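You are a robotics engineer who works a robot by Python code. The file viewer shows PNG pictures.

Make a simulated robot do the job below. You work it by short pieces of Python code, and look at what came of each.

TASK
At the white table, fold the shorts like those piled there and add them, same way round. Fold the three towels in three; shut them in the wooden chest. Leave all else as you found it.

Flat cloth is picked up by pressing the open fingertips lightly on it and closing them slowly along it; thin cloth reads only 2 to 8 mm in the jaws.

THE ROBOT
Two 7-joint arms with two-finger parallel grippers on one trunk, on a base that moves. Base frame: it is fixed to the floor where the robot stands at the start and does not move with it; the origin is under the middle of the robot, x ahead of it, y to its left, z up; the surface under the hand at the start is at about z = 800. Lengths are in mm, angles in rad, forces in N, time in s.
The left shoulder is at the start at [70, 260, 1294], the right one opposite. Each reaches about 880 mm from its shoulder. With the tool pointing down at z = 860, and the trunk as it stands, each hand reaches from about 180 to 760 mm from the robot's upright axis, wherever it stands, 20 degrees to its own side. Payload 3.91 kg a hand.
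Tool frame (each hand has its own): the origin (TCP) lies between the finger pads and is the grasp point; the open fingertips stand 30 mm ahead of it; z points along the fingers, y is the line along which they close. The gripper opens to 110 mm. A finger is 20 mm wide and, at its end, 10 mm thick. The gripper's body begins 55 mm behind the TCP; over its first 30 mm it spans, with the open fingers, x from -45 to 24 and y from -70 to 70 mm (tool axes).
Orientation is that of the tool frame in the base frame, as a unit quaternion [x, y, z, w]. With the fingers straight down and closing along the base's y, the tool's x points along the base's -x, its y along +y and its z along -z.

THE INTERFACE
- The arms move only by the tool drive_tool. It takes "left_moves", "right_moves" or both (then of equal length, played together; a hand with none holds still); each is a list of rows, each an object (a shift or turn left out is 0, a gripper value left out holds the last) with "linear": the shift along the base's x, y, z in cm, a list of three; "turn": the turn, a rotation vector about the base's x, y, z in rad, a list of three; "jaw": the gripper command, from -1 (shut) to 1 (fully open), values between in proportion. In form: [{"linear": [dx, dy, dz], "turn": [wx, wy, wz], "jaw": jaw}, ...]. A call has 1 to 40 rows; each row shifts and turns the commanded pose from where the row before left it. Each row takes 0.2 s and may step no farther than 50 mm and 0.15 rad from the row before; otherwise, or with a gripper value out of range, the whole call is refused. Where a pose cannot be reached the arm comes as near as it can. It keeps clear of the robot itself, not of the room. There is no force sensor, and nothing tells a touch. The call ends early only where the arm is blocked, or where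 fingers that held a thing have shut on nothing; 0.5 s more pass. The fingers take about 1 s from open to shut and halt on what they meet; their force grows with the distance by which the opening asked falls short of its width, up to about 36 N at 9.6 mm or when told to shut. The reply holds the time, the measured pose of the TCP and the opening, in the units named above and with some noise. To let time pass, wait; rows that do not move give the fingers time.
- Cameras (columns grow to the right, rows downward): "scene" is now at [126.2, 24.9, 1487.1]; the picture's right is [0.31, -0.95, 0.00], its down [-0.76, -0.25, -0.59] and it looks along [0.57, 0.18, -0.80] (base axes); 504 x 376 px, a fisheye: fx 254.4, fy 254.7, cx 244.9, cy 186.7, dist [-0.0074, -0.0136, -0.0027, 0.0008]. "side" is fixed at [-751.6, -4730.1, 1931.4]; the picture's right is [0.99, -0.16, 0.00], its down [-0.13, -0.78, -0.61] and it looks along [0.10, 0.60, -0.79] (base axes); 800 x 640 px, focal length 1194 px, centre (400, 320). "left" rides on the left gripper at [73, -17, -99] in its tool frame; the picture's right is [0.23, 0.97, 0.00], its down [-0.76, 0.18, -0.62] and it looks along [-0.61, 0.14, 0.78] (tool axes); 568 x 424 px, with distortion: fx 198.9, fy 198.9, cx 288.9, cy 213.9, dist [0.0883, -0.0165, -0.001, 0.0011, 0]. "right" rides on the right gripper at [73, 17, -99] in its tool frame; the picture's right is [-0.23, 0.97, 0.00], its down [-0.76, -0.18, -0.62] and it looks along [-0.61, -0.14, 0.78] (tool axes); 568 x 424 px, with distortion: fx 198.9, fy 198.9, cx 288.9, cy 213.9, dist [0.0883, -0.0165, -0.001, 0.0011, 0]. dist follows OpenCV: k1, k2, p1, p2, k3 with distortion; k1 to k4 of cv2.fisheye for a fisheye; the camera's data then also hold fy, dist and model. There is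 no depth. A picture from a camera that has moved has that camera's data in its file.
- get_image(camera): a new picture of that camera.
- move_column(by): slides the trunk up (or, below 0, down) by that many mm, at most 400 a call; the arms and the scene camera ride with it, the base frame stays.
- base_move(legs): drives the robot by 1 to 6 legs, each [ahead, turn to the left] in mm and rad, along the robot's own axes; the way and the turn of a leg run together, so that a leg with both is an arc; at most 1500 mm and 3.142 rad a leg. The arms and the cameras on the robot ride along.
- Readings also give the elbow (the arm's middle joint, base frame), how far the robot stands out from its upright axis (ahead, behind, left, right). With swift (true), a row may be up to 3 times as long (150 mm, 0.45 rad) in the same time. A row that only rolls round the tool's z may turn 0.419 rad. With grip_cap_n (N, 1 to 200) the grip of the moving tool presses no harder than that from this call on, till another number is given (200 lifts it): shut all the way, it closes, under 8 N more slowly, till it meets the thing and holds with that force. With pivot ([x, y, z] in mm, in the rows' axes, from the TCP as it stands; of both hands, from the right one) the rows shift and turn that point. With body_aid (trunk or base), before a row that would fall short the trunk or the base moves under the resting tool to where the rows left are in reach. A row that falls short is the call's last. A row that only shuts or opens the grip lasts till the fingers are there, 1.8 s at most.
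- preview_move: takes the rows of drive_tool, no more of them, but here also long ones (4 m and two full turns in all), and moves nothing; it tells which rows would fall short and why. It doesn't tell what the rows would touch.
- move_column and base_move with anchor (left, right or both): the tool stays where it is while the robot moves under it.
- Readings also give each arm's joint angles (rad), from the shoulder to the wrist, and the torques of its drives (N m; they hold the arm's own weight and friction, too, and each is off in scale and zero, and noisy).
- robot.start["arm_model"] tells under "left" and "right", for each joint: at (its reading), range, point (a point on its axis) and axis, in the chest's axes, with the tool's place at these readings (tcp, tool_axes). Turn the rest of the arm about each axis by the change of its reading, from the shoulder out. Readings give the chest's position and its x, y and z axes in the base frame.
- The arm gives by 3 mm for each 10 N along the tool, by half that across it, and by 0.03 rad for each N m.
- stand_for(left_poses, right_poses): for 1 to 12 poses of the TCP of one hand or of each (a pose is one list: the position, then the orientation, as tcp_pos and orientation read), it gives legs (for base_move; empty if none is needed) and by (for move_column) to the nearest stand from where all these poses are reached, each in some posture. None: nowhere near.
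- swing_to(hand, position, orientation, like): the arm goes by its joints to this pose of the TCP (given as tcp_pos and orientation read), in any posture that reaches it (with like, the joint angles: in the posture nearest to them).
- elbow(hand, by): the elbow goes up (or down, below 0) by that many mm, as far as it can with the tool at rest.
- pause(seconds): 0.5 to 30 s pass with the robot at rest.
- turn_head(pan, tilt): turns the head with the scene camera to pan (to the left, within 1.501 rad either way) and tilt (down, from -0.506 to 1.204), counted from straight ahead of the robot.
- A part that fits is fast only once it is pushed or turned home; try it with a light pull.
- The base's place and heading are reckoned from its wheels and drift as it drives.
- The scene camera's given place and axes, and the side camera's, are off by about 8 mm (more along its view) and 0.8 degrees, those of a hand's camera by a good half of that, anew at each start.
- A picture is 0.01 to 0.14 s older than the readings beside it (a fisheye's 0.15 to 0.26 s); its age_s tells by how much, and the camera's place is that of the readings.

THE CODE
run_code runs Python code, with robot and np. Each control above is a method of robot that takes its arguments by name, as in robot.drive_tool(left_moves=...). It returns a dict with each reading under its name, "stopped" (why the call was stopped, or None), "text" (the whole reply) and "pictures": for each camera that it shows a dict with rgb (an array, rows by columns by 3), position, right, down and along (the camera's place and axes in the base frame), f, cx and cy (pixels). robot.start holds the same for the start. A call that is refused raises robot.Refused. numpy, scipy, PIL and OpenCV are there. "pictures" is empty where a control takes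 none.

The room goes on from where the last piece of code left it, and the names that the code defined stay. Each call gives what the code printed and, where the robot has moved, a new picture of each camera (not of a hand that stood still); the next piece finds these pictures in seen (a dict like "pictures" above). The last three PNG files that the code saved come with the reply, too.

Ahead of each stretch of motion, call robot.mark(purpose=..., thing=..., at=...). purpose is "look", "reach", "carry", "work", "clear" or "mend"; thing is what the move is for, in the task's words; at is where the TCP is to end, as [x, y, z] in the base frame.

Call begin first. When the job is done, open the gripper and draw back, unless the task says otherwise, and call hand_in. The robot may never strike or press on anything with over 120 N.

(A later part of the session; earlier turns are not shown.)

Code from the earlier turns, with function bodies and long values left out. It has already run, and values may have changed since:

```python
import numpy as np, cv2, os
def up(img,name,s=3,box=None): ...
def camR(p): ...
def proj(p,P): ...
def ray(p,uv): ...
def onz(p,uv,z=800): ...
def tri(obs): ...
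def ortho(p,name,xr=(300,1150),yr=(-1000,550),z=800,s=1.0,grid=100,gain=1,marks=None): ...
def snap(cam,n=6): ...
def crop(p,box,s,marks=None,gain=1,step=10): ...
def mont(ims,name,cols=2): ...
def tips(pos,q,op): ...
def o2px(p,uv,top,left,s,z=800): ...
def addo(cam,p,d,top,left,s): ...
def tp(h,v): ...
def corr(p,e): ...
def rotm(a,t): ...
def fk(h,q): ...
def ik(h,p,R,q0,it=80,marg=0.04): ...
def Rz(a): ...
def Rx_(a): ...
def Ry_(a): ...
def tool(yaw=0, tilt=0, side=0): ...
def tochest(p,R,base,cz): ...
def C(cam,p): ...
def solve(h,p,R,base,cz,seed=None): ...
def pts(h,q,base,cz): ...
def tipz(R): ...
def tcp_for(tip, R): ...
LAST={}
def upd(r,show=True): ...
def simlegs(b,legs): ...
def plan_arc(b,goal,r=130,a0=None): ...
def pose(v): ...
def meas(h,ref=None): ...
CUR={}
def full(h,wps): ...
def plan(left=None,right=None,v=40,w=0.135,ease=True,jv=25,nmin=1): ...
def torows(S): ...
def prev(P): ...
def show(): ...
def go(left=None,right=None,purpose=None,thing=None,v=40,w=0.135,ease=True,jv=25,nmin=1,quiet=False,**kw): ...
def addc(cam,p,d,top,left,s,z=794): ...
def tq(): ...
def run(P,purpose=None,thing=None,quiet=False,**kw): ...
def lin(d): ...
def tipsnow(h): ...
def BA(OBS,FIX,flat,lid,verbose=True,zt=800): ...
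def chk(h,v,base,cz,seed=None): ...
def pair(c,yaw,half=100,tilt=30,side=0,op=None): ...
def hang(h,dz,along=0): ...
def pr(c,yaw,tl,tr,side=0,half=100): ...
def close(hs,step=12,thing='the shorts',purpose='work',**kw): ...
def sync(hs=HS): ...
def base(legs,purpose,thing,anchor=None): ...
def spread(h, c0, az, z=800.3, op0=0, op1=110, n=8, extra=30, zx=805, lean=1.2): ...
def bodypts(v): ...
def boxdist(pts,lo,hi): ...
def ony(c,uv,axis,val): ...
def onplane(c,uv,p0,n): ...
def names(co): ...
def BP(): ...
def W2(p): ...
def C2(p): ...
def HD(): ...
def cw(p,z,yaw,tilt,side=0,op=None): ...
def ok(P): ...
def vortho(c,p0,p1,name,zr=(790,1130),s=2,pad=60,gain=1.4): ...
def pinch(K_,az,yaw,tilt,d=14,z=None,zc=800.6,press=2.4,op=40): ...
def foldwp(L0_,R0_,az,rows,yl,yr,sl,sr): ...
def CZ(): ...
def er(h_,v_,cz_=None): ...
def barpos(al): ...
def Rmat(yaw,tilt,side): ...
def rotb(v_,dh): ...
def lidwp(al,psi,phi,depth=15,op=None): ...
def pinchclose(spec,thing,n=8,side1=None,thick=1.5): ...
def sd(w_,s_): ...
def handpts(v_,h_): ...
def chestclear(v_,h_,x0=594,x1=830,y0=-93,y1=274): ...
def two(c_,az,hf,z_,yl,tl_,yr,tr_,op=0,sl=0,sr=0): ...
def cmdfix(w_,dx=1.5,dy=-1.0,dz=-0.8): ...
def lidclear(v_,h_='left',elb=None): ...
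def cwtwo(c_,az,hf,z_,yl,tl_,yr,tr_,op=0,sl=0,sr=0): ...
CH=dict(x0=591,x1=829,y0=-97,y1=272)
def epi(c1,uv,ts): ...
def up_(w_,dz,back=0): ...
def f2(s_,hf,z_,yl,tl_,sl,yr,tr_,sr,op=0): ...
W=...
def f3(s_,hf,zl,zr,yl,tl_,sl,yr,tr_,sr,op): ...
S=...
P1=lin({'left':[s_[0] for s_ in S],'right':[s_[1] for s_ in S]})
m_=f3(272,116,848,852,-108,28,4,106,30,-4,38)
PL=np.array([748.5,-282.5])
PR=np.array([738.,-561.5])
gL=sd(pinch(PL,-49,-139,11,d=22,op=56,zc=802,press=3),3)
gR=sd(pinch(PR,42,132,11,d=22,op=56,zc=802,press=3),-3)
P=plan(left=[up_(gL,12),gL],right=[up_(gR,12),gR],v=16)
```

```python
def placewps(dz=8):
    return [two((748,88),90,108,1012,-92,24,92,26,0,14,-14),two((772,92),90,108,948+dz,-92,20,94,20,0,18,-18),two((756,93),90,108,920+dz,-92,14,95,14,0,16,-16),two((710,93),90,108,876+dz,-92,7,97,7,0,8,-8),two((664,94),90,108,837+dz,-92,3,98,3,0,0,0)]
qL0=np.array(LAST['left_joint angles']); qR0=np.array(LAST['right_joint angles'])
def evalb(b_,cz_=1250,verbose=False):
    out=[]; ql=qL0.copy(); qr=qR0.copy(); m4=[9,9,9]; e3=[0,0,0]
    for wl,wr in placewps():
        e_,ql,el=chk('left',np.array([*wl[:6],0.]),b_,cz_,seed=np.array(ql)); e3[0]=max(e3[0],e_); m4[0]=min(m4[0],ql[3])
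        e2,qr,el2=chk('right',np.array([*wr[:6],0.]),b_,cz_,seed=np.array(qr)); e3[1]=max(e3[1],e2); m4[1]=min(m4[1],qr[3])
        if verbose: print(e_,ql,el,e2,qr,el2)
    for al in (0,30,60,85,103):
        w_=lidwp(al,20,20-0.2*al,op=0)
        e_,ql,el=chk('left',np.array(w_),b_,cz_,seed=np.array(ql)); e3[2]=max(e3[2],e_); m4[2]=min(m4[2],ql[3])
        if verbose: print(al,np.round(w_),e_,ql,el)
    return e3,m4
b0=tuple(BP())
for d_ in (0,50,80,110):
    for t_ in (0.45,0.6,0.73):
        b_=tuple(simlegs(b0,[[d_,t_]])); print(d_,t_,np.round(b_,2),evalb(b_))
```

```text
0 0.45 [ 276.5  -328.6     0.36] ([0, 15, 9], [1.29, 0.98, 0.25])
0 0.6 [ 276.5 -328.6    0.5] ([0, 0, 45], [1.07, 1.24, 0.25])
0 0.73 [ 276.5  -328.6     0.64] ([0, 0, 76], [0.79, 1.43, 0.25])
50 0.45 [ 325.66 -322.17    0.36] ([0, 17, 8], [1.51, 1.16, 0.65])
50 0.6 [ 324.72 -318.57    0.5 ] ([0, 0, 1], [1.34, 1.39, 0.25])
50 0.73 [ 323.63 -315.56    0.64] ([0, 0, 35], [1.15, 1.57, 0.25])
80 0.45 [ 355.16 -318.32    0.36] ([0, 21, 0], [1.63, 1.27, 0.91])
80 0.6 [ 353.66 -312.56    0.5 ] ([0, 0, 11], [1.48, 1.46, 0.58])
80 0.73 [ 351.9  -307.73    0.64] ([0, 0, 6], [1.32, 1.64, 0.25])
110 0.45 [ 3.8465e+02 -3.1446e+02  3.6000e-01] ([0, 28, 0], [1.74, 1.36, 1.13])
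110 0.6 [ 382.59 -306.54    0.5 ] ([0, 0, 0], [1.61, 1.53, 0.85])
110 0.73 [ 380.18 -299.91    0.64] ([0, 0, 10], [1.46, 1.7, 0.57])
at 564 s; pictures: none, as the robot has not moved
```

```python
b1=tuple(simlegs(b0,[[100,0.59]])); print(b1); print(evalb(b1,verbose=True))
cc=(CUR['left'][:2]+CUR['right'][:2])/2; hfp=np.linalg.norm(CUR['left'][:2]-CUR['right'][:2])/2; print(cc,hfp,C2(cc))
W=[two(cc+[4,0],88,hfp+0.5,840,-134,13,126,13,0,6,-6),two(cc+[22,2],87,105.5,915,-120,20,108,21,0,6,-6),cwtwo((470,-60),82,106.5,1000,-106,25,86,28,sl=6,sr=-6),cwtwo((420,-30),76,107,1048,-104,26,76,30,sl=6,sr=-6)]
P=plan(left=[w_[0] for w_ in W],right=[w_[1] for w_ in W],v=26,w=0.11)
print([lidclear(w_,'left') for w_ in P['left']])
# where the held hands end after the base's arc
def after(w_,b_): 
    p_=C2(w_[:2]); c_,s_=np.cos(b_[2]),np.sin(b_[2]); v_=np.array(w_,float); v_[:2]=[b_[0]+c_*p_[0]-s_*p_[1],b_[1]+s_*p_[0]+c_*p_[1]]; v_[3]+=np.rad2deg(b_[2]-b0[2]); return v_
for f_ in (0.3,0.6,1):
    b_=simlegs(b0,[[100*f_,0.59*f_]]); a_=after(W[-1][0],b_); print(np.round(a_),np.round(after(W[-1][1],b_)),chestclear(a_,'left',**CH))
print(chk('left',np.array(W[-1][0]),b0,1250,seed=qL0))
print(ok(P))
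```

```text
(np.float64(373.09132540771327), np.float64(-309.0199689967727), np.float64(0.495))
0 [1.99, 0.73, -2.27, 1.6, -0.74, 0.61, -2.71] [447.0, 292.0, 1355.0] 0 [1.88, -0.04, -1.82, 2.01, -1.11, -0.33, -0.71] [855.0, -293.0, 1356.0]
0 [1.87, 0.7, -2.27, 1.58, -0.64, 0.44, -2.73] [464.0, 293.0, 1322.0] 0 [1.79, -0.11, -1.93, 1.86, -1.12, -0.36, -0.82] [847.0, -269.0, 1322.0]
0 [1.86, 0.69, -2.3, 1.66, -0.66, 0.29, -2.69] [467.0, 292.0, 1318.0] 0 [1.75, -0.19, -1.95, 1.76, -1.15, -0.27, -0.83] [830.0, -246.0, 1305.0]
0 [1.84, 0.65, -2.36, 1.74, -0.74, 0.15, -2.61] [482.0, 286.0, 1312.0] 0 [1.66, -0.28, -1.96, 1.62, -1.15, -0.12, -0.88] [810.0, -221.0, 1270.0]
0 [1.79, 0.61, -2.42, 1.77, -0.8, 0.09, -2.56] [498.0, 280.0, 1297.0] 0 [1.56, -0.34, -1.98, 1.49, -1.12, -0.01, -0.95] [791.0, -205.0, 1233.0]
0 [623.  89. 928. -91.  20.  20.   0.] 0 [1.89, 0.96, -2.33, 2.29, -0.59, -0.1, -2.57] [373.0, 324.0, 1304.0]
30 [ 669.   88. 1028.  -91.   20.   14.    0.] 0 [2.13, 0.81, -2.23, 2.18, -0.74, 0.25, -2.32] [405.0, 296.0, 1382.0]
60 [ 758.   86. 1091.  -91.   20.    8.    0.] 0 [2.17, 0.55, -2.18, 1.8, -0.8, 0.6, -2.31] [481.0, 244.0, 1426.0]
85 [ 848.   85. 1103.  -91.   20.    3.    0.] 0 [2.1, 0.25, -2.26, 1.3, -0.85, 0.89, -2.43] [570.0, 171.0, 1421.0]
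103 [ 9.120e+02  8.400e+01  1.087e+03 -9.100e+01  2.000e+01 -1.000e+00
  0.000e+00] 0 [1.96, -0.04, -2.49, 0.78, -0.82, 1.24, -2.53] [642.0, 93.0, 1372.0]
([0, 0, 0], [1.58, 1.49, 0.78])
[ 772.60492499 -423.79542413] 103.31868099476448 [502.89790308 -47.70706922]
[133, 132, 127, 78, 73, 71, 74, 81, 91, 102, 114, 126, 138, 148, 151, 153]
[ 745. -219. 1048.  -99.   26.    6.    0.] [ 710. -430. 1048.   81.   30.   -6.    0.] [218, 196, 182, 440, 147]
[ 748. -138. 1048.  -89.   26.    6.    0.] [ 751. -352. 1048.   91.   30.   -6.    0.] [202, 162, 148, 380, 66]
[ 730.  -32. 1048.  -76.   26.    6.    0.] [ 783. -240. 1048.  104.   30.   -6.    0.] [187, 167, 157, 295, 97]
(0, [1.98, 0.54, -1.94, 2.13, -0.78, 0.21, -1.75], [702.0, 61.0, 1374.0])
15 rows; every row is in reach
True
at 564 s; pictures: scene, side
```

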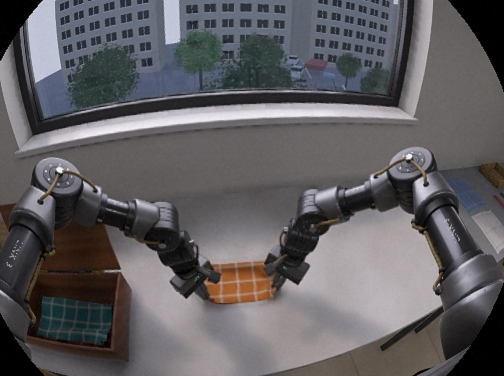

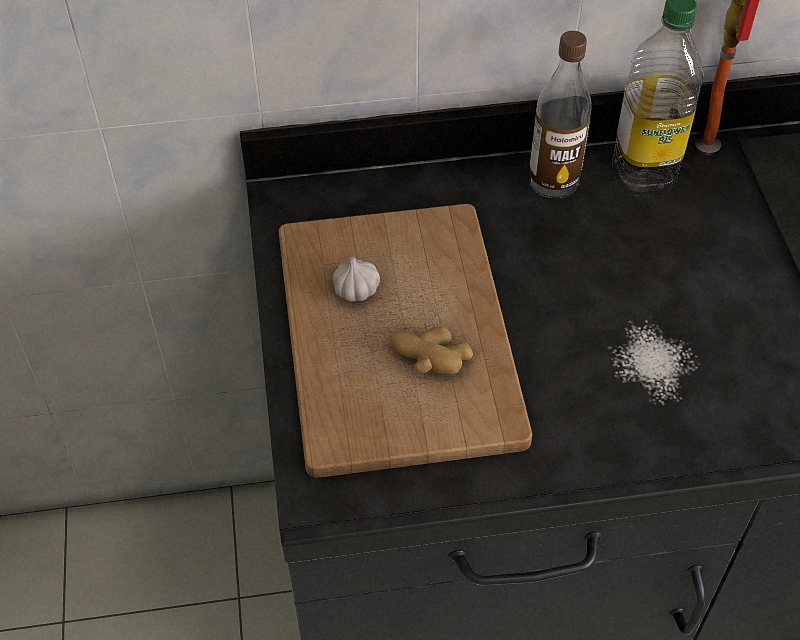

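```python
W=[two(cc+[4,0],88,hfp+0.5,840,-134,13,126,13,0,6,-6),two(cc+[22,2],86,105.5,915,-122,20,108,21,0,6,-6),cwtwo((470,-45),78,106.5,1000,-112,25,84,28,sl=6,sr=-6),cwtwo((420,-12),67,107,1050,-112,26,70,30,sl=6,sr=-6)]
P=plan(left=[w_[0] for w_ in W],right=[w_[1] for w_ in W],v=26,w=0.11)
for f_ in (0.3,0.6,0.8,1):
    b_=simlegs(b0,[[100*f_,0.63*f_]]); a_=after(W[-1][0],b_); a2=after(W[-1][1],b_); print(np.round(a_),np.round(a2),chestclear(a_,'left',**CH),chestclear(a2,'right',**CH))
if ok(P):
    run(P,'carry','folded orange towel')
    cl=C('left',snap('left')); cs=C('scene',snap('scene')); cr=C('right',snap('right'))
    crop(cs,(120,170,360,360),4,gain=1.3).save('b.png')
```

```text
[ 758. -199. 1050. -107.   26.    6.    0.] [ 693. -403. 1050.   75.   30.   -6.    0.] [228, 184, 172, 417, 73] [344, 358, 333, 673, 999]
[ 755. -111. 1050.  -96.   26.    6.    0.] [ 730. -323. 1050.   86.   30.   -6.    0.] [207, 158, 146, 352, 51] [293, 281, 267, 597, 999]
[ 744.  -53. 1050.  -89.   26.    6.    0.] [ 746. -267. 1050.   93.   30.   -6.    0.] [198, 162, 152, 313, 71] [262, 234, 224, 544, 999]
[ 726.    3. 1050.  -81.   26.    6.    0.] [ 754. -209. 1050.  101.   30.   -6.    0.] [186, 171, 174, 277, 99] [236, 196, 188, 488, 999]
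15 rows; right hand would fall short: row 13, 14, 15 (row 13: joint 4 at its end (1 is at the shoulder); short by 4.0 mm and 0.0 rad; the last pose is in reach with the trunk moved by 100.0 mm; with body_aid the robot looks for a place from which the rows are in reach)
right hand would fall short: row 13, 14, 15 (row 13: joint 4 at its end (1 is at the shoulder); short by 4.0 mm and 0.0 rad; the last pose is in reach with the trunk moved by 100.0 mm; with body_aid the robot looks for a place from which the rows are in reach)
at 564 s; pictures: scene, side
```

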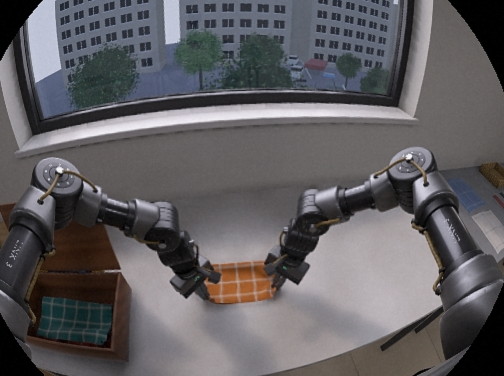

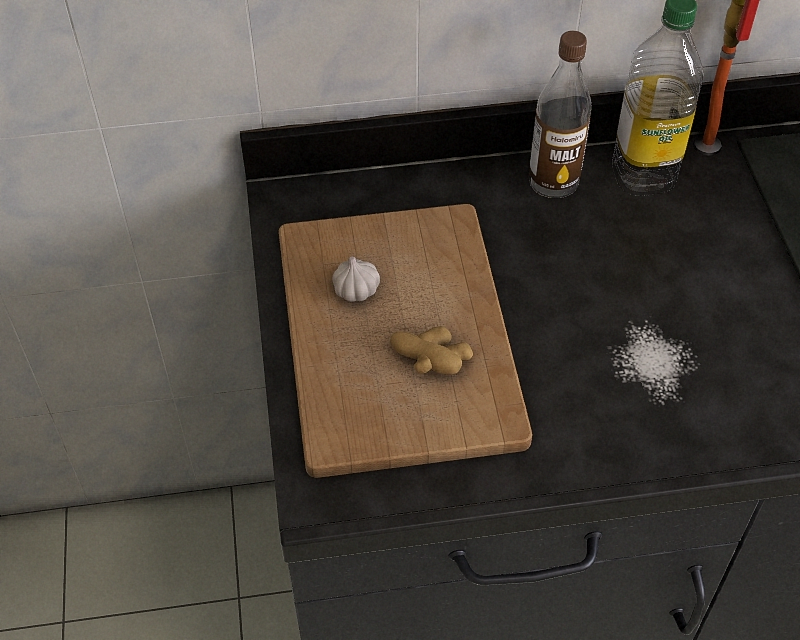

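```python
W[-2:]=[cwtwo((470,-35),80,106.5,1000,-112,25,86,24,sl=6,sr=-6),cwtwo((425,10),73,107,1045,-110,26,74,24,sl=8,sr=-6)]
P=plan(left=[w_[0] for w_ in W],right=[w_[1] for w_ in W],v=26,w=0.11)
for f_ in (0.3,0.45,0.6,0.8,1):
    b_=simlegs(b0,[[100*f_,0.63*f_]]); a_=after(W[-1][0],b_); a2=after(W[-1][1],b_); print(np.round(a_),np.round(a2),chestclear(a_,'left',**CH),chestclear(a2,'right',**CH))
if ok(P):
    run(P,'carry','folded orange towel')
    cl=C('left',snap('left')); cs=C('scene',snap('scene')); cr=C('right',snap('right'))
    crop(cs,(120,170,360,360),4,gain=1.3).save('b.png')
```

```text
[ 750. -174. 1045. -105.   26.    8.    0.] [ 707. -384. 1045.   79.   24.   -6.    0.] [211, 170, 155, 393, 48] [328, 333, 313, 653, 999]
[ 748. -131. 1045.  -99.   26.    8.    0.] [ 725. -343. 1045.   85.   24.   -6.    0.] [200, 158, 143, 360, 55] [302, 294, 279, 614, 999]
[ 743.  -88. 1045.  -94.   26.    8.    0.] [ 740. -302. 1045.   90.   24.   -6.    0.] [194, 158, 141, 330, 67] [278, 257, 246, 575, 999]
[ 729.  -32. 1045.  -87.   26.    8.    0.] [ 753. -244. 1045.   97.   24.   -6.    0.] [184, 165, 155, 294, 90] [248, 213, 204, 519, 999]
[ 708.   22. 1045.  -79.   26.    8.    0.] [ 758. -186. 1045.  105.   24.   -6.    0.] [171, 177, 179, 262, 121] [224, 179, 170, 463, 999]
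15 rows; every row is in reach
t 567.5 15 rows cz 1248.9
  left tip [740.9, -260.8, 1046.2, -115.6, 26.1, 7.8, 3.5] err [-0.5, -0.7, 1.2, -0.2, 0.1, -0.2] q [1.99, 0.64, -1.97, 2.1, -0.8, 0.29, -1.98] elb [687.0, 94.0, 1367.0]
  right tip [659.5, -458.7, 1045.7, 68.8, 24.4, -6.3, 3.5] err [-0.2, -0.9, 0.7, 0.2, 0.4, -0.3] q [2.05, 0.48, -1.9, 2.48, -0.92, -0.17, -0.92] elb [619.0, -777.0, 1400.0]
at 568 s; pictures: scene, right, left, side, b.png
```

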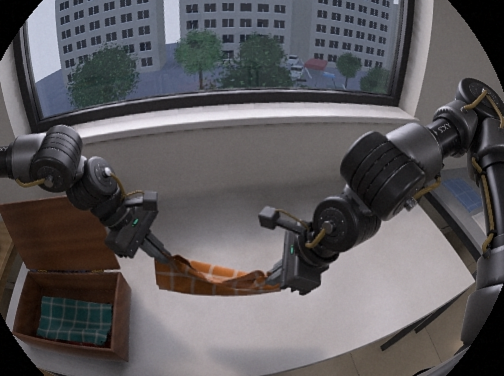

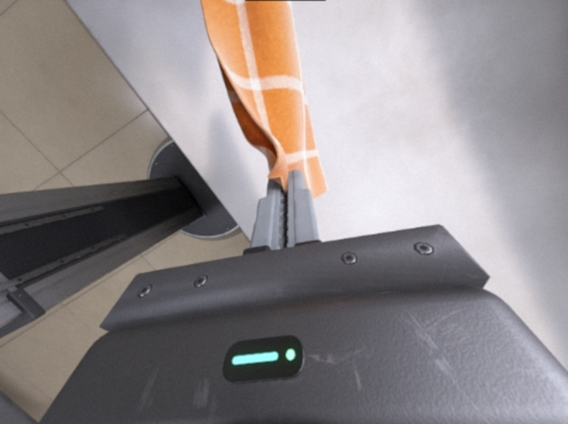

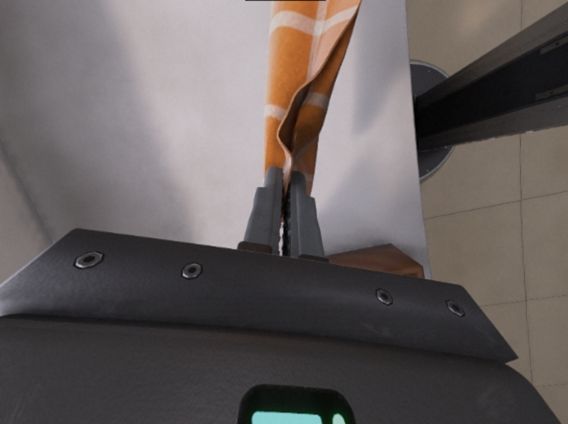

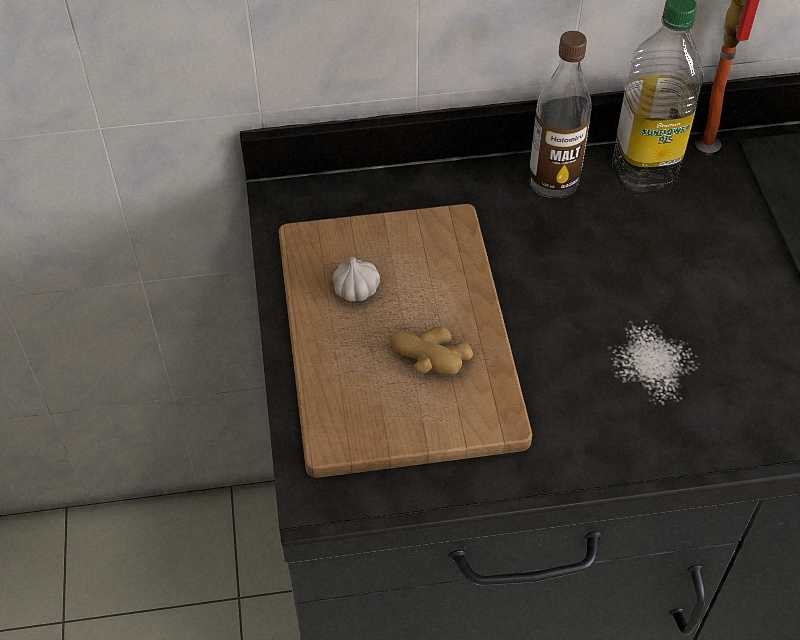

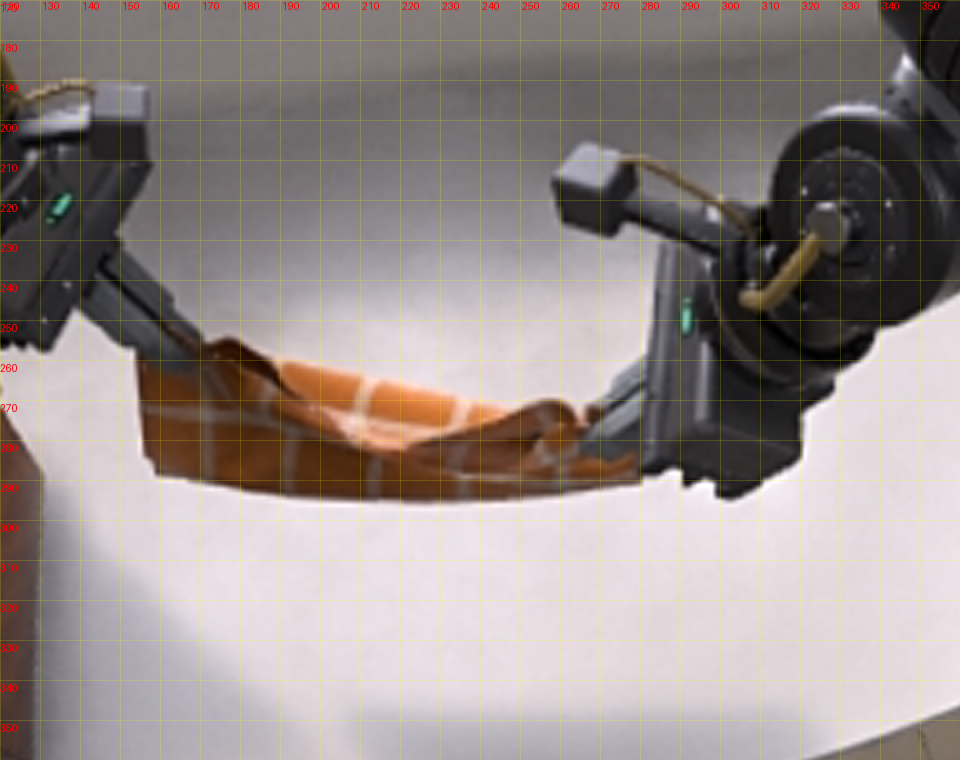

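```python
base([[100,0.63]],'carry','folded orange towel'); show()
cl=C('left',snap('left')); cs=C('scene',snap('scene')); cr=C('right',snap('right'))
ortho(cs,'a.png',xr=(550,950),yr=(-150,320),z=898,s=2,grid=50,gain=1.4)
ortho(cr,'b.png',xr=(550,950),yr=(-150,320),z=898,s=2,grid=50,gain=1.4)
ortho(cl,'c.png',xr=(550,950),yr=(-150,320),z=898,s=2,grid=50,gain=1.4)
```

```text
t 569.8 base [371.9, -309.0, 0.523] stopped None []
  left tip [711.2, 16.8, 1046.2, -80.1, 25.9, 7.8, 3.5] err [0.0, 0.0, 0.0, 0.0, 0.0, 0.0] q [1.99, 0.64, -1.97, 2.1, -0.8, 0.29, -1.98] elb [462.0, 275.0, 1367.0]
  right tip [759.4, -191.7, 1045.1, 104.1, 24.4, -6.3, 3.5] err [0.0, 0.0, 0.0, 0.0, 0.0, 0.0] q [2.04, 0.48, -1.9, 2.49, -0.92, -0.17, -0.92] elb [912.0, -473.0, 1399.0]
at 570 s; pictures: scene, right, left, side, a.png, b.png, c.png
```

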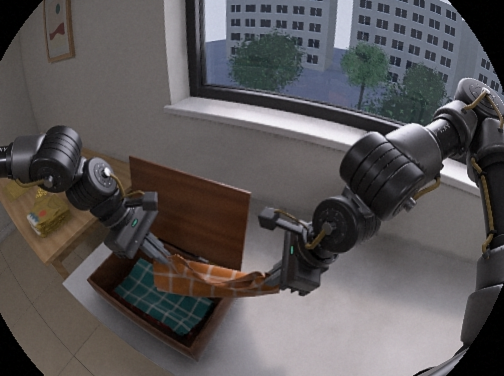

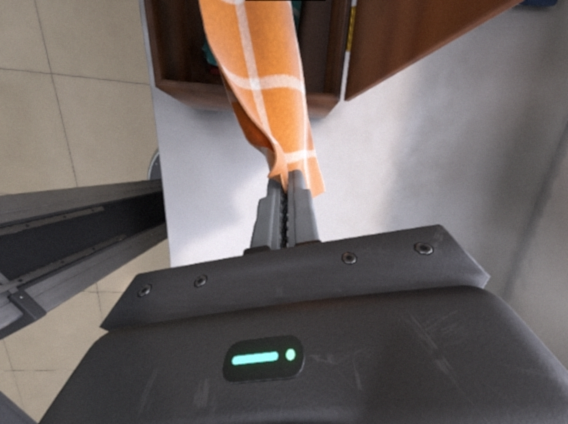

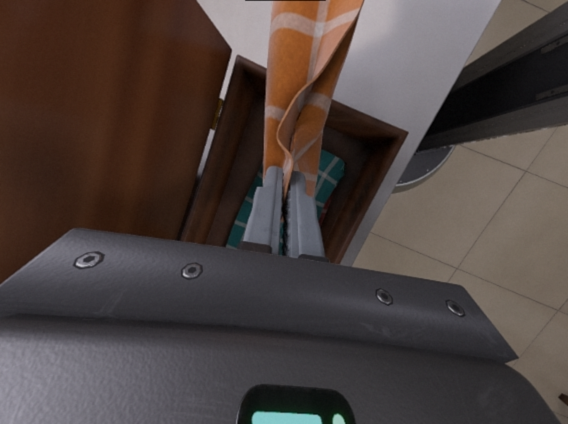

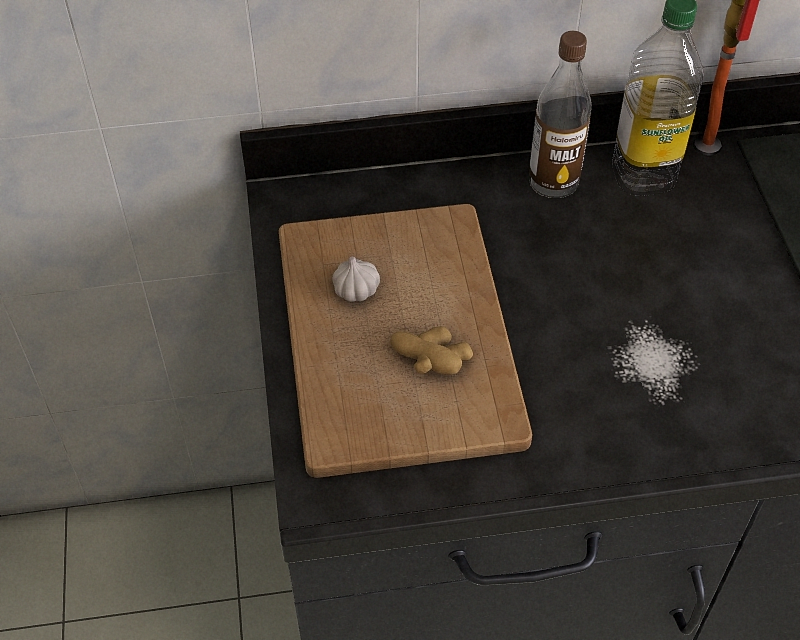

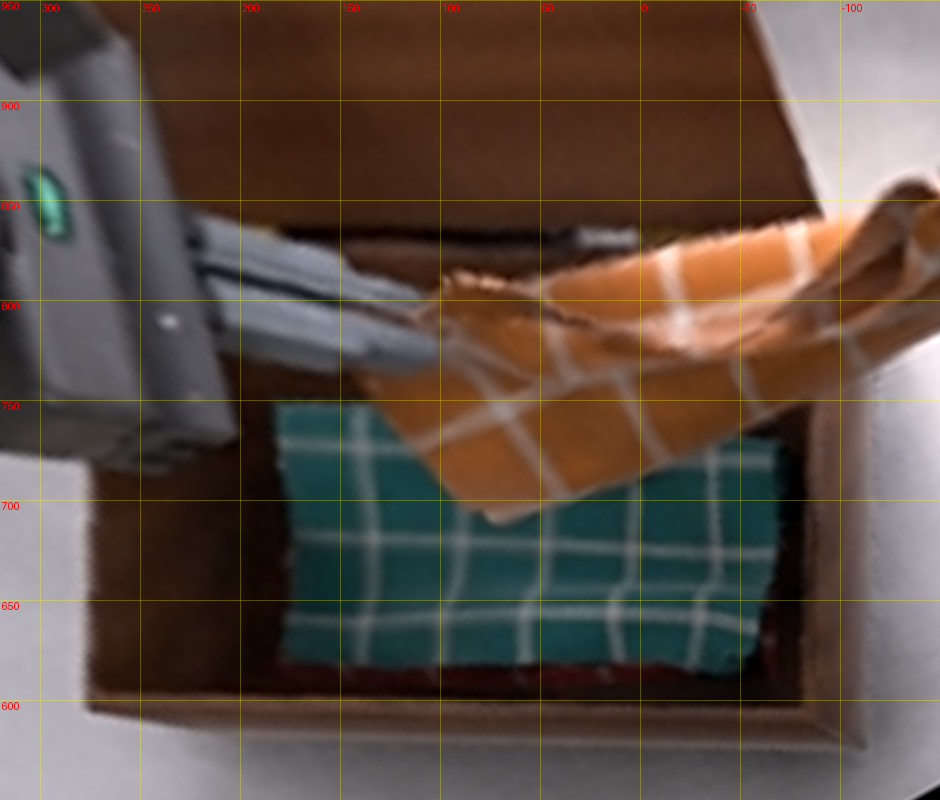

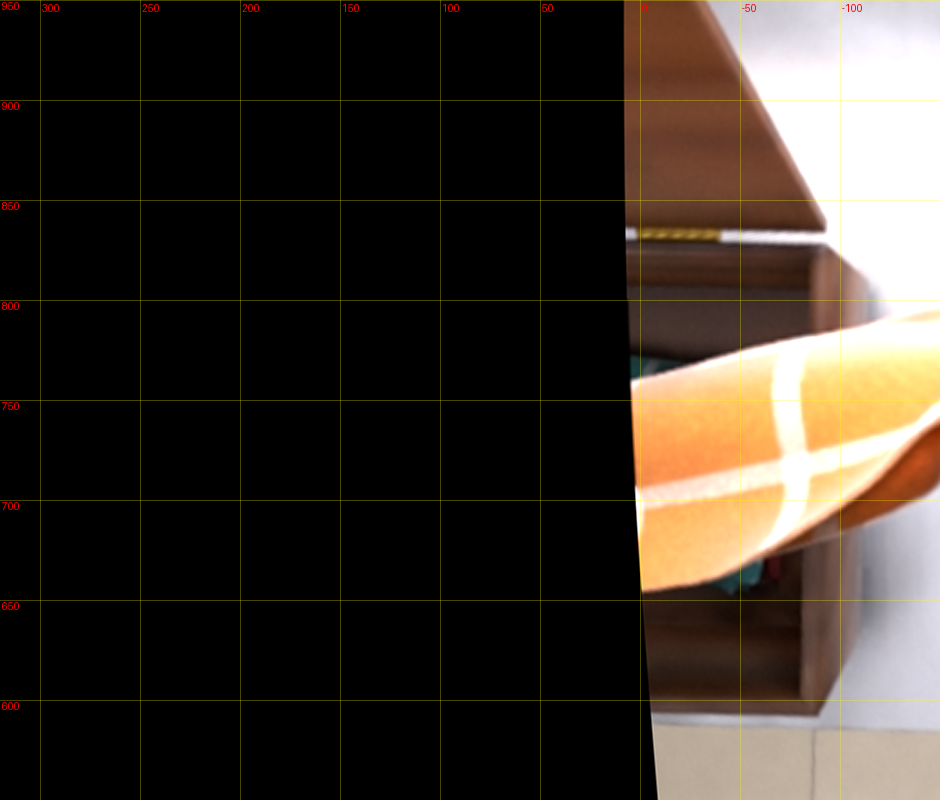

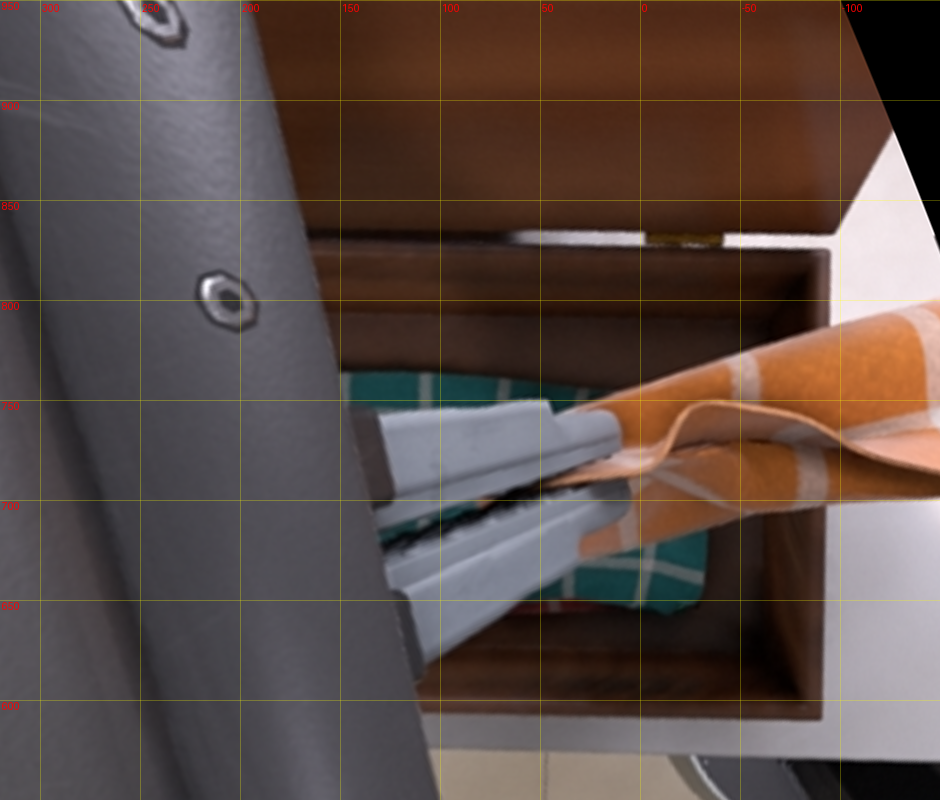

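```python
CH=dict(x0=592,x1=828,y0=-92,y1=276)
ortho(cs,'a.png',xr=(550,950),yr=(-150,320),z=822,s=2,grid=50,gain=1.4)
W=[two((738,10),96,107,1040,-86,25,98,25,0,10,-10),two((748,88),90,107.5,1015,-92,24,92,25,0,14,-14),two((770,92),90,107.5,962,-92,20,94,20,0,18,-18)]
P=plan(left=[w_[0] for w_ in W],right=[w_[1] for w_ in W],v=26,w=0.11)
print(np.min([chestclear(w_,'left',**CH) for w_ in P['left']],0),np.min([chestclear(w_,'right',**CH) for w_ in P['right']],0))
W2_=placewps()[2:]
Pall=plan(left=[w_[0] for w_ in W+W2_],right=[w_[1] for w_ in W+W2_],v=26,w=0.11)
print(np.min([chestclear(w_,'left',**CH) for w_ in Pall['left']],0),np.min([chestclear(w_,'right',**CH) for w_ in Pall['right']],0))
if ok(Pall) and ok(P):
    run(P,'carry','folded orange towel')
    cl=C('left',snap('left')); cs=C('scene',snap('scene')); cr=C('right',snap('right'))
    ortho(cl,'b.png',xr=(580,880),yr=(-110,290),z=824,s=2.3,grid=50,gain=1.4)
    ortho(cr,'c.png',xr=(580,880),yr=(-110,290),z=824,s=2.3,grid=50,gain=1.4)
```

```text
[134  74 175  81  42] [135  74  81 281  39]
[ 29  60 175  32  42] [ 29  60  31 195  39]
18 rows; every row is in reach
11 rows; every row is in reach
t 572.7 11 rows cz 1249.9
  left tip [770.3, 200.2, 961.4, -92.0, 19.9, 18.1, 3.5] err [0.3, 0.7, -0.6, -0.0, -0.1, 0.1] q [1.83, 0.69, -2.16, 1.55, -0.73, 0.44, -2.78] elb [456.0, 292.0, 1313.0]
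  right tip [769.5, -14.0, 961.8, 94.0, 20.3, -17.8, 3.5] err [-0.5, 1.5, -0.2, 0.0, 0.3, 0.2] q [1.88, -0.12, -2.02, 1.9, -1.01, -0.32, -0.75] elb [838.0, -258.0, 1352.0]
at 573 s; pictures: scene, right, left, side, a.png, b.png, c.png
```

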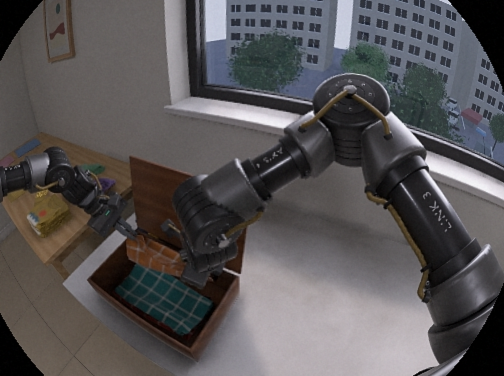

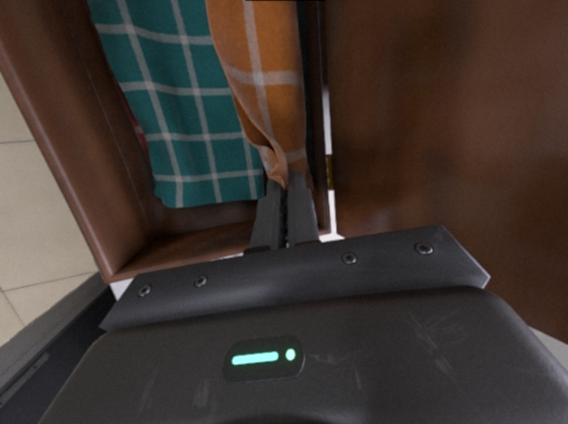

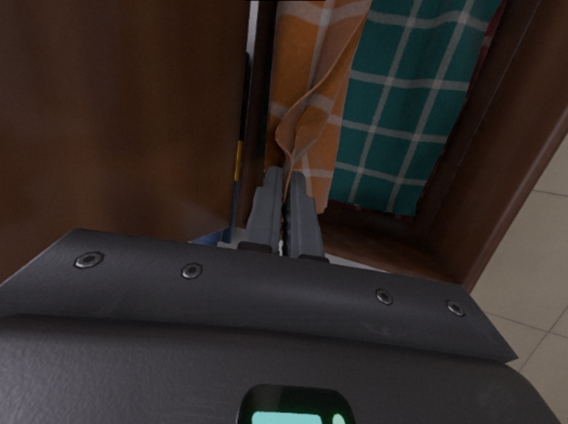

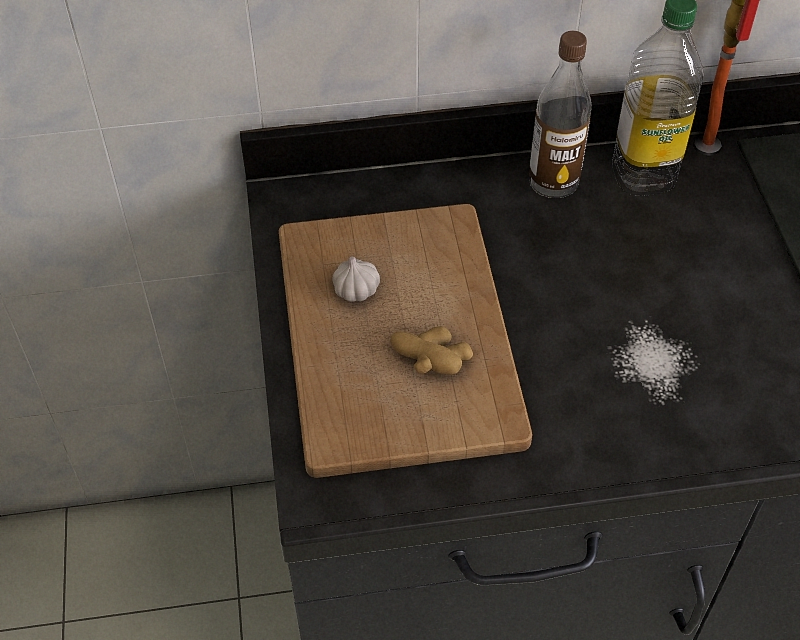

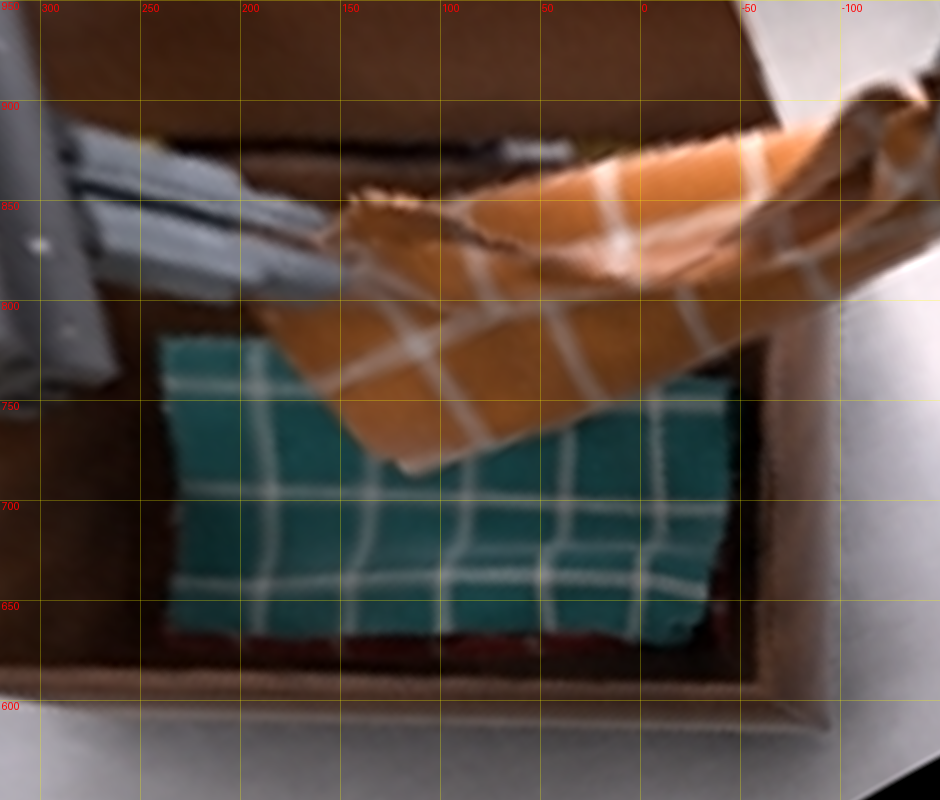

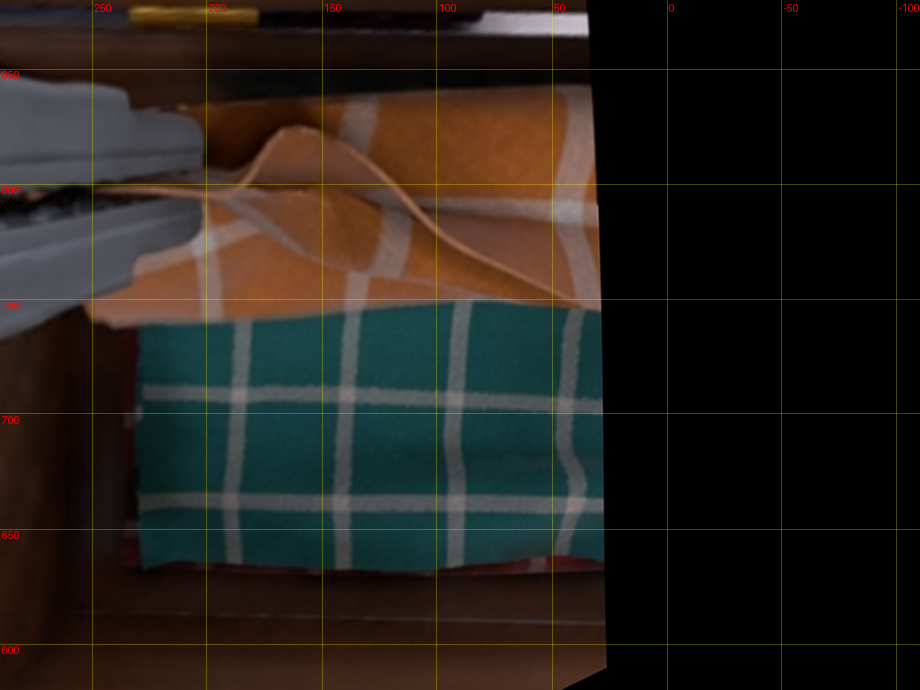

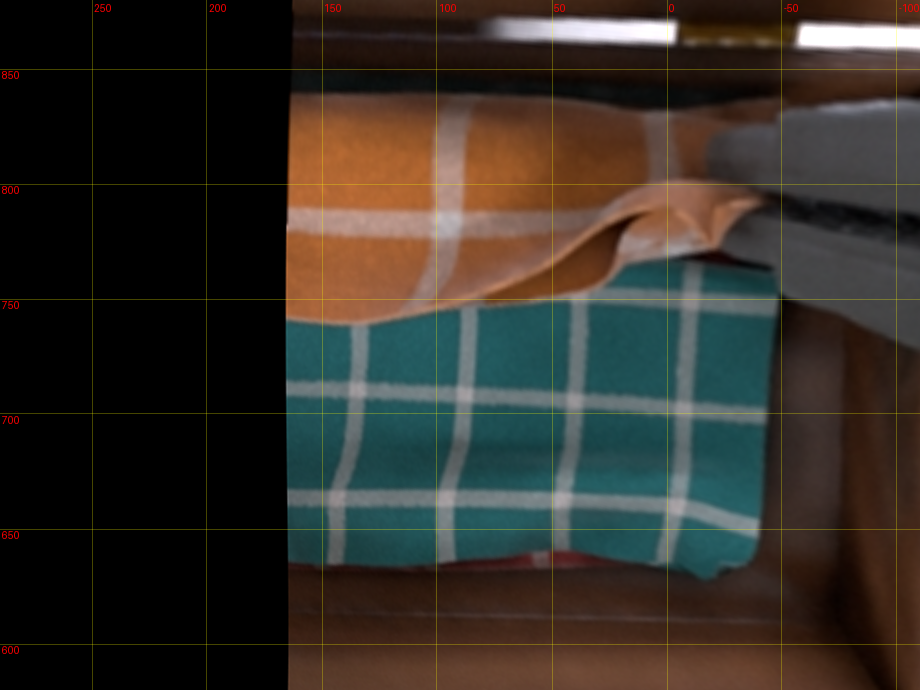

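```python
crop(cs,(100,215,240,345),6.5,gain=1.8).save('a.png')
crop(cl,(250,0,450,240),4,gain=1.8).save('b.png')
crop(cr,(180,0,380,240),4,gain=1.8).save('c.png')
P_=epi(cl,(323,212),np.arange(200,320,10.))
for a_,b_ in zip(P_,proj(cs,P_)): print(np.round(a_),np.round(b_,1))
```

```text
[739. 230. 902.] [126.4 252.4]
[739. 232. 892.] [126.9 254.1]
[739. 235. 882.] [127.4 255.7]
[739. 237. 873.] [127.8 257.2]
[739. 240. 863.] [128.3 258.7]
[740. 242. 853.] [128.7 260.2]
[740. 245. 844.] [129.2 261.7]
[740. 247. 834.] [129.6 263.1]
[740. 250. 824.] [130.  264.5]
[740. 252. 815.] [130.5 265.9]
[740. 255. 805.] [130.9 267.2]
[740. 257. 795.] [131.3 268.6]
at 573 s; pictures: a.png, b.png, c.png
```

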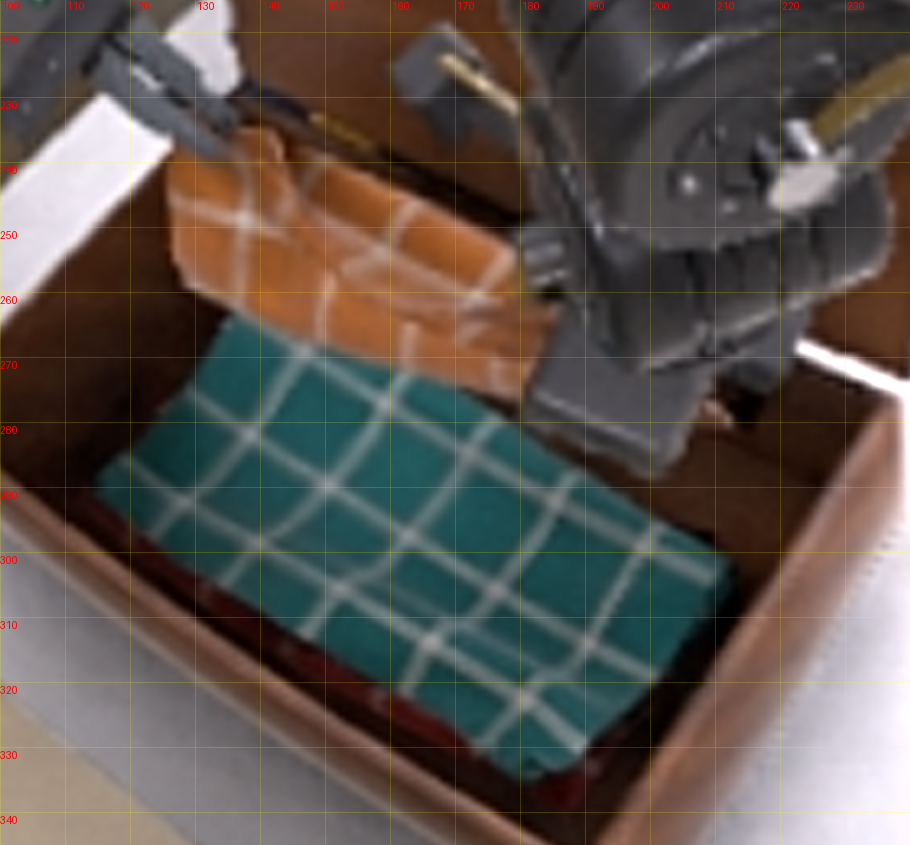

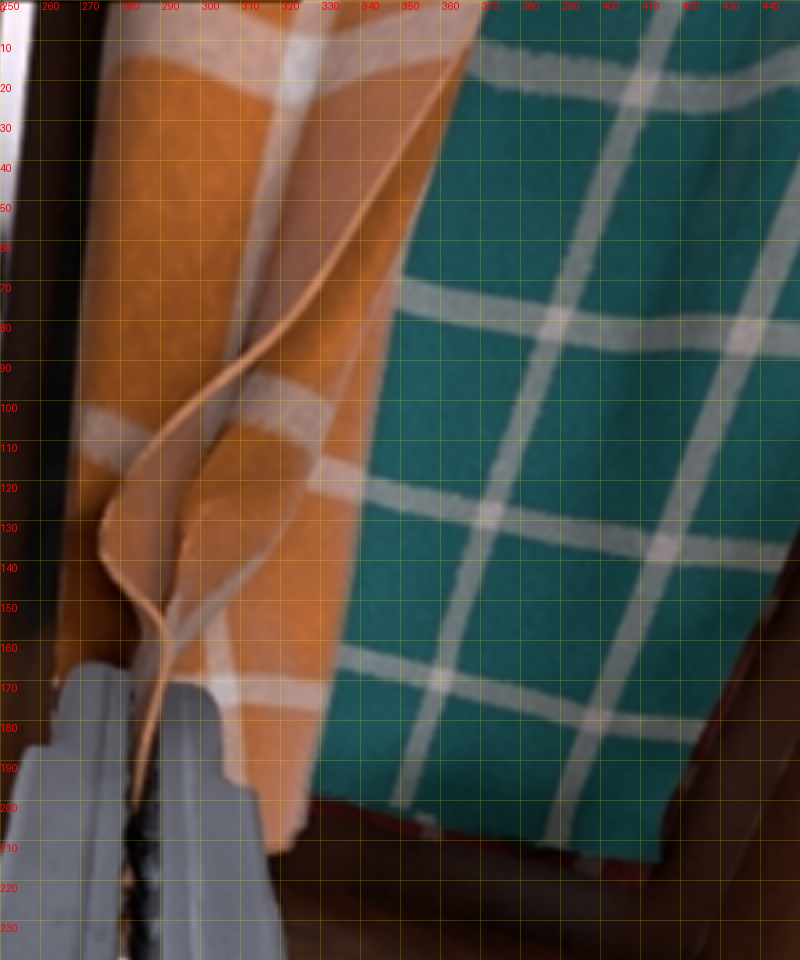

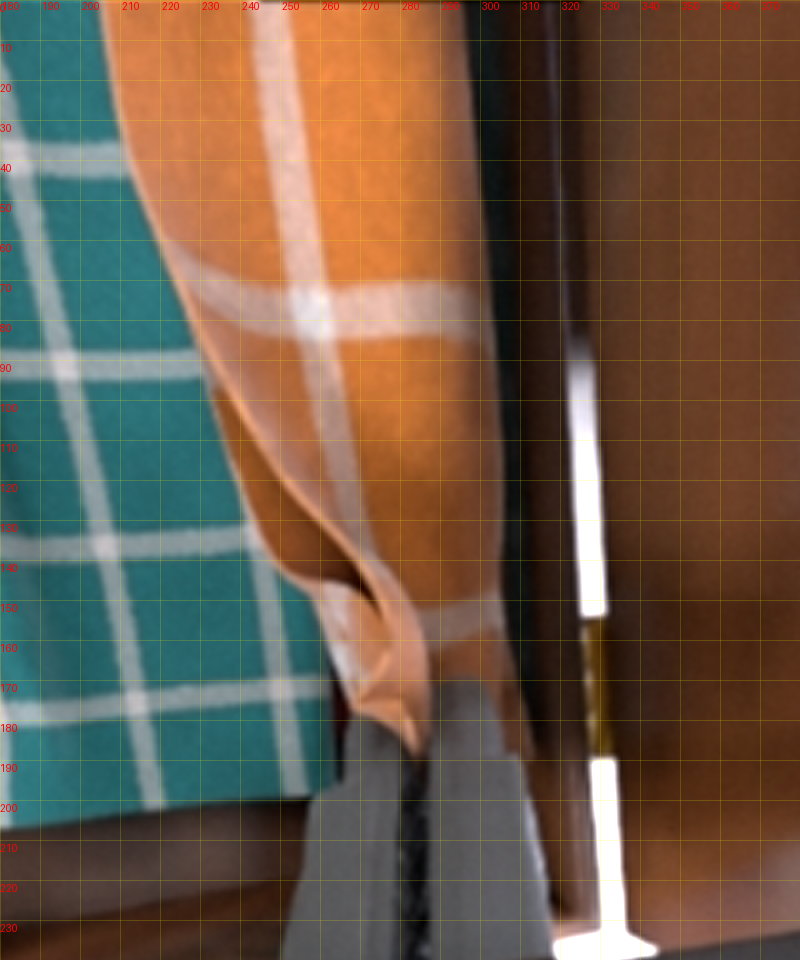

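```python
W=[two((778,91),86,107.5,948,-94,20,92,20,0,20,-18),two((764,91),86,107.5,933,-94,17,92,17,0,20,-18),two((732,91),88,107.5,916,-93,12,94,12,0,16,-14),two((697,91),89,107.5,884,-92,7,96,7,0,9,-8),two((664,91),90,108,846,-92,3,98,3,0,0,0)]
P=plan(left=[w_[0] for w_ in W],right=[w_[1] for w_ in W],v=18,w=0.1)
print(np.min([chestclear(w_,'left',**CH) for w_ in P['left']],0),np.min([chestclear(w_,'right',**CH) for w_ in P['right']],0))
if ok(P):
    run(P,'carry','folded orange towel')
    cl=C('left',snap('left')); cs=C('scene',snap('scene')); cr=C('right',snap('right'))
    crop(cs,(80,215,250,365),5.5,gain=1.8).save('a.png')
    crop(cl,(0,0,568,300),1.8,gain=1.6,step=50).save('b.png')
    crop(cr,(0,0,568,300),1.8,gain=1.6,step=50).save('c.png')
```

```text
[ 30  51 200  34  25] [ 30  60  31 198  39]
12 rows; every row is in reach
t 575.8 12 rows cz 1247.8
  left tip [664.1, 198.8, 845.9, -92.3, 3.3, 0.1, 3.1] err [0.1, -0.2, -0.1, -0.3, 0.3, 0.1] q [1.72, 0.62, -2.26, 1.74, -0.93, 0.07, -2.62] elb [483.0, 284.0, 1276.0]
  right tip [663.8, -14.5, 846.3, 98.1, 3.0, -0.1, 3.5] err [-0.2, 2.5, 0.3, 0.1, -0.0, -0.1] q [1.57, -0.31, -1.98, 1.53, -1.12, -0.02, -0.91] elb [797.0, -201.0, 1235.0]
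at 576 s; pictures: scene, right, left, side, a.png, b.png, c.png
```

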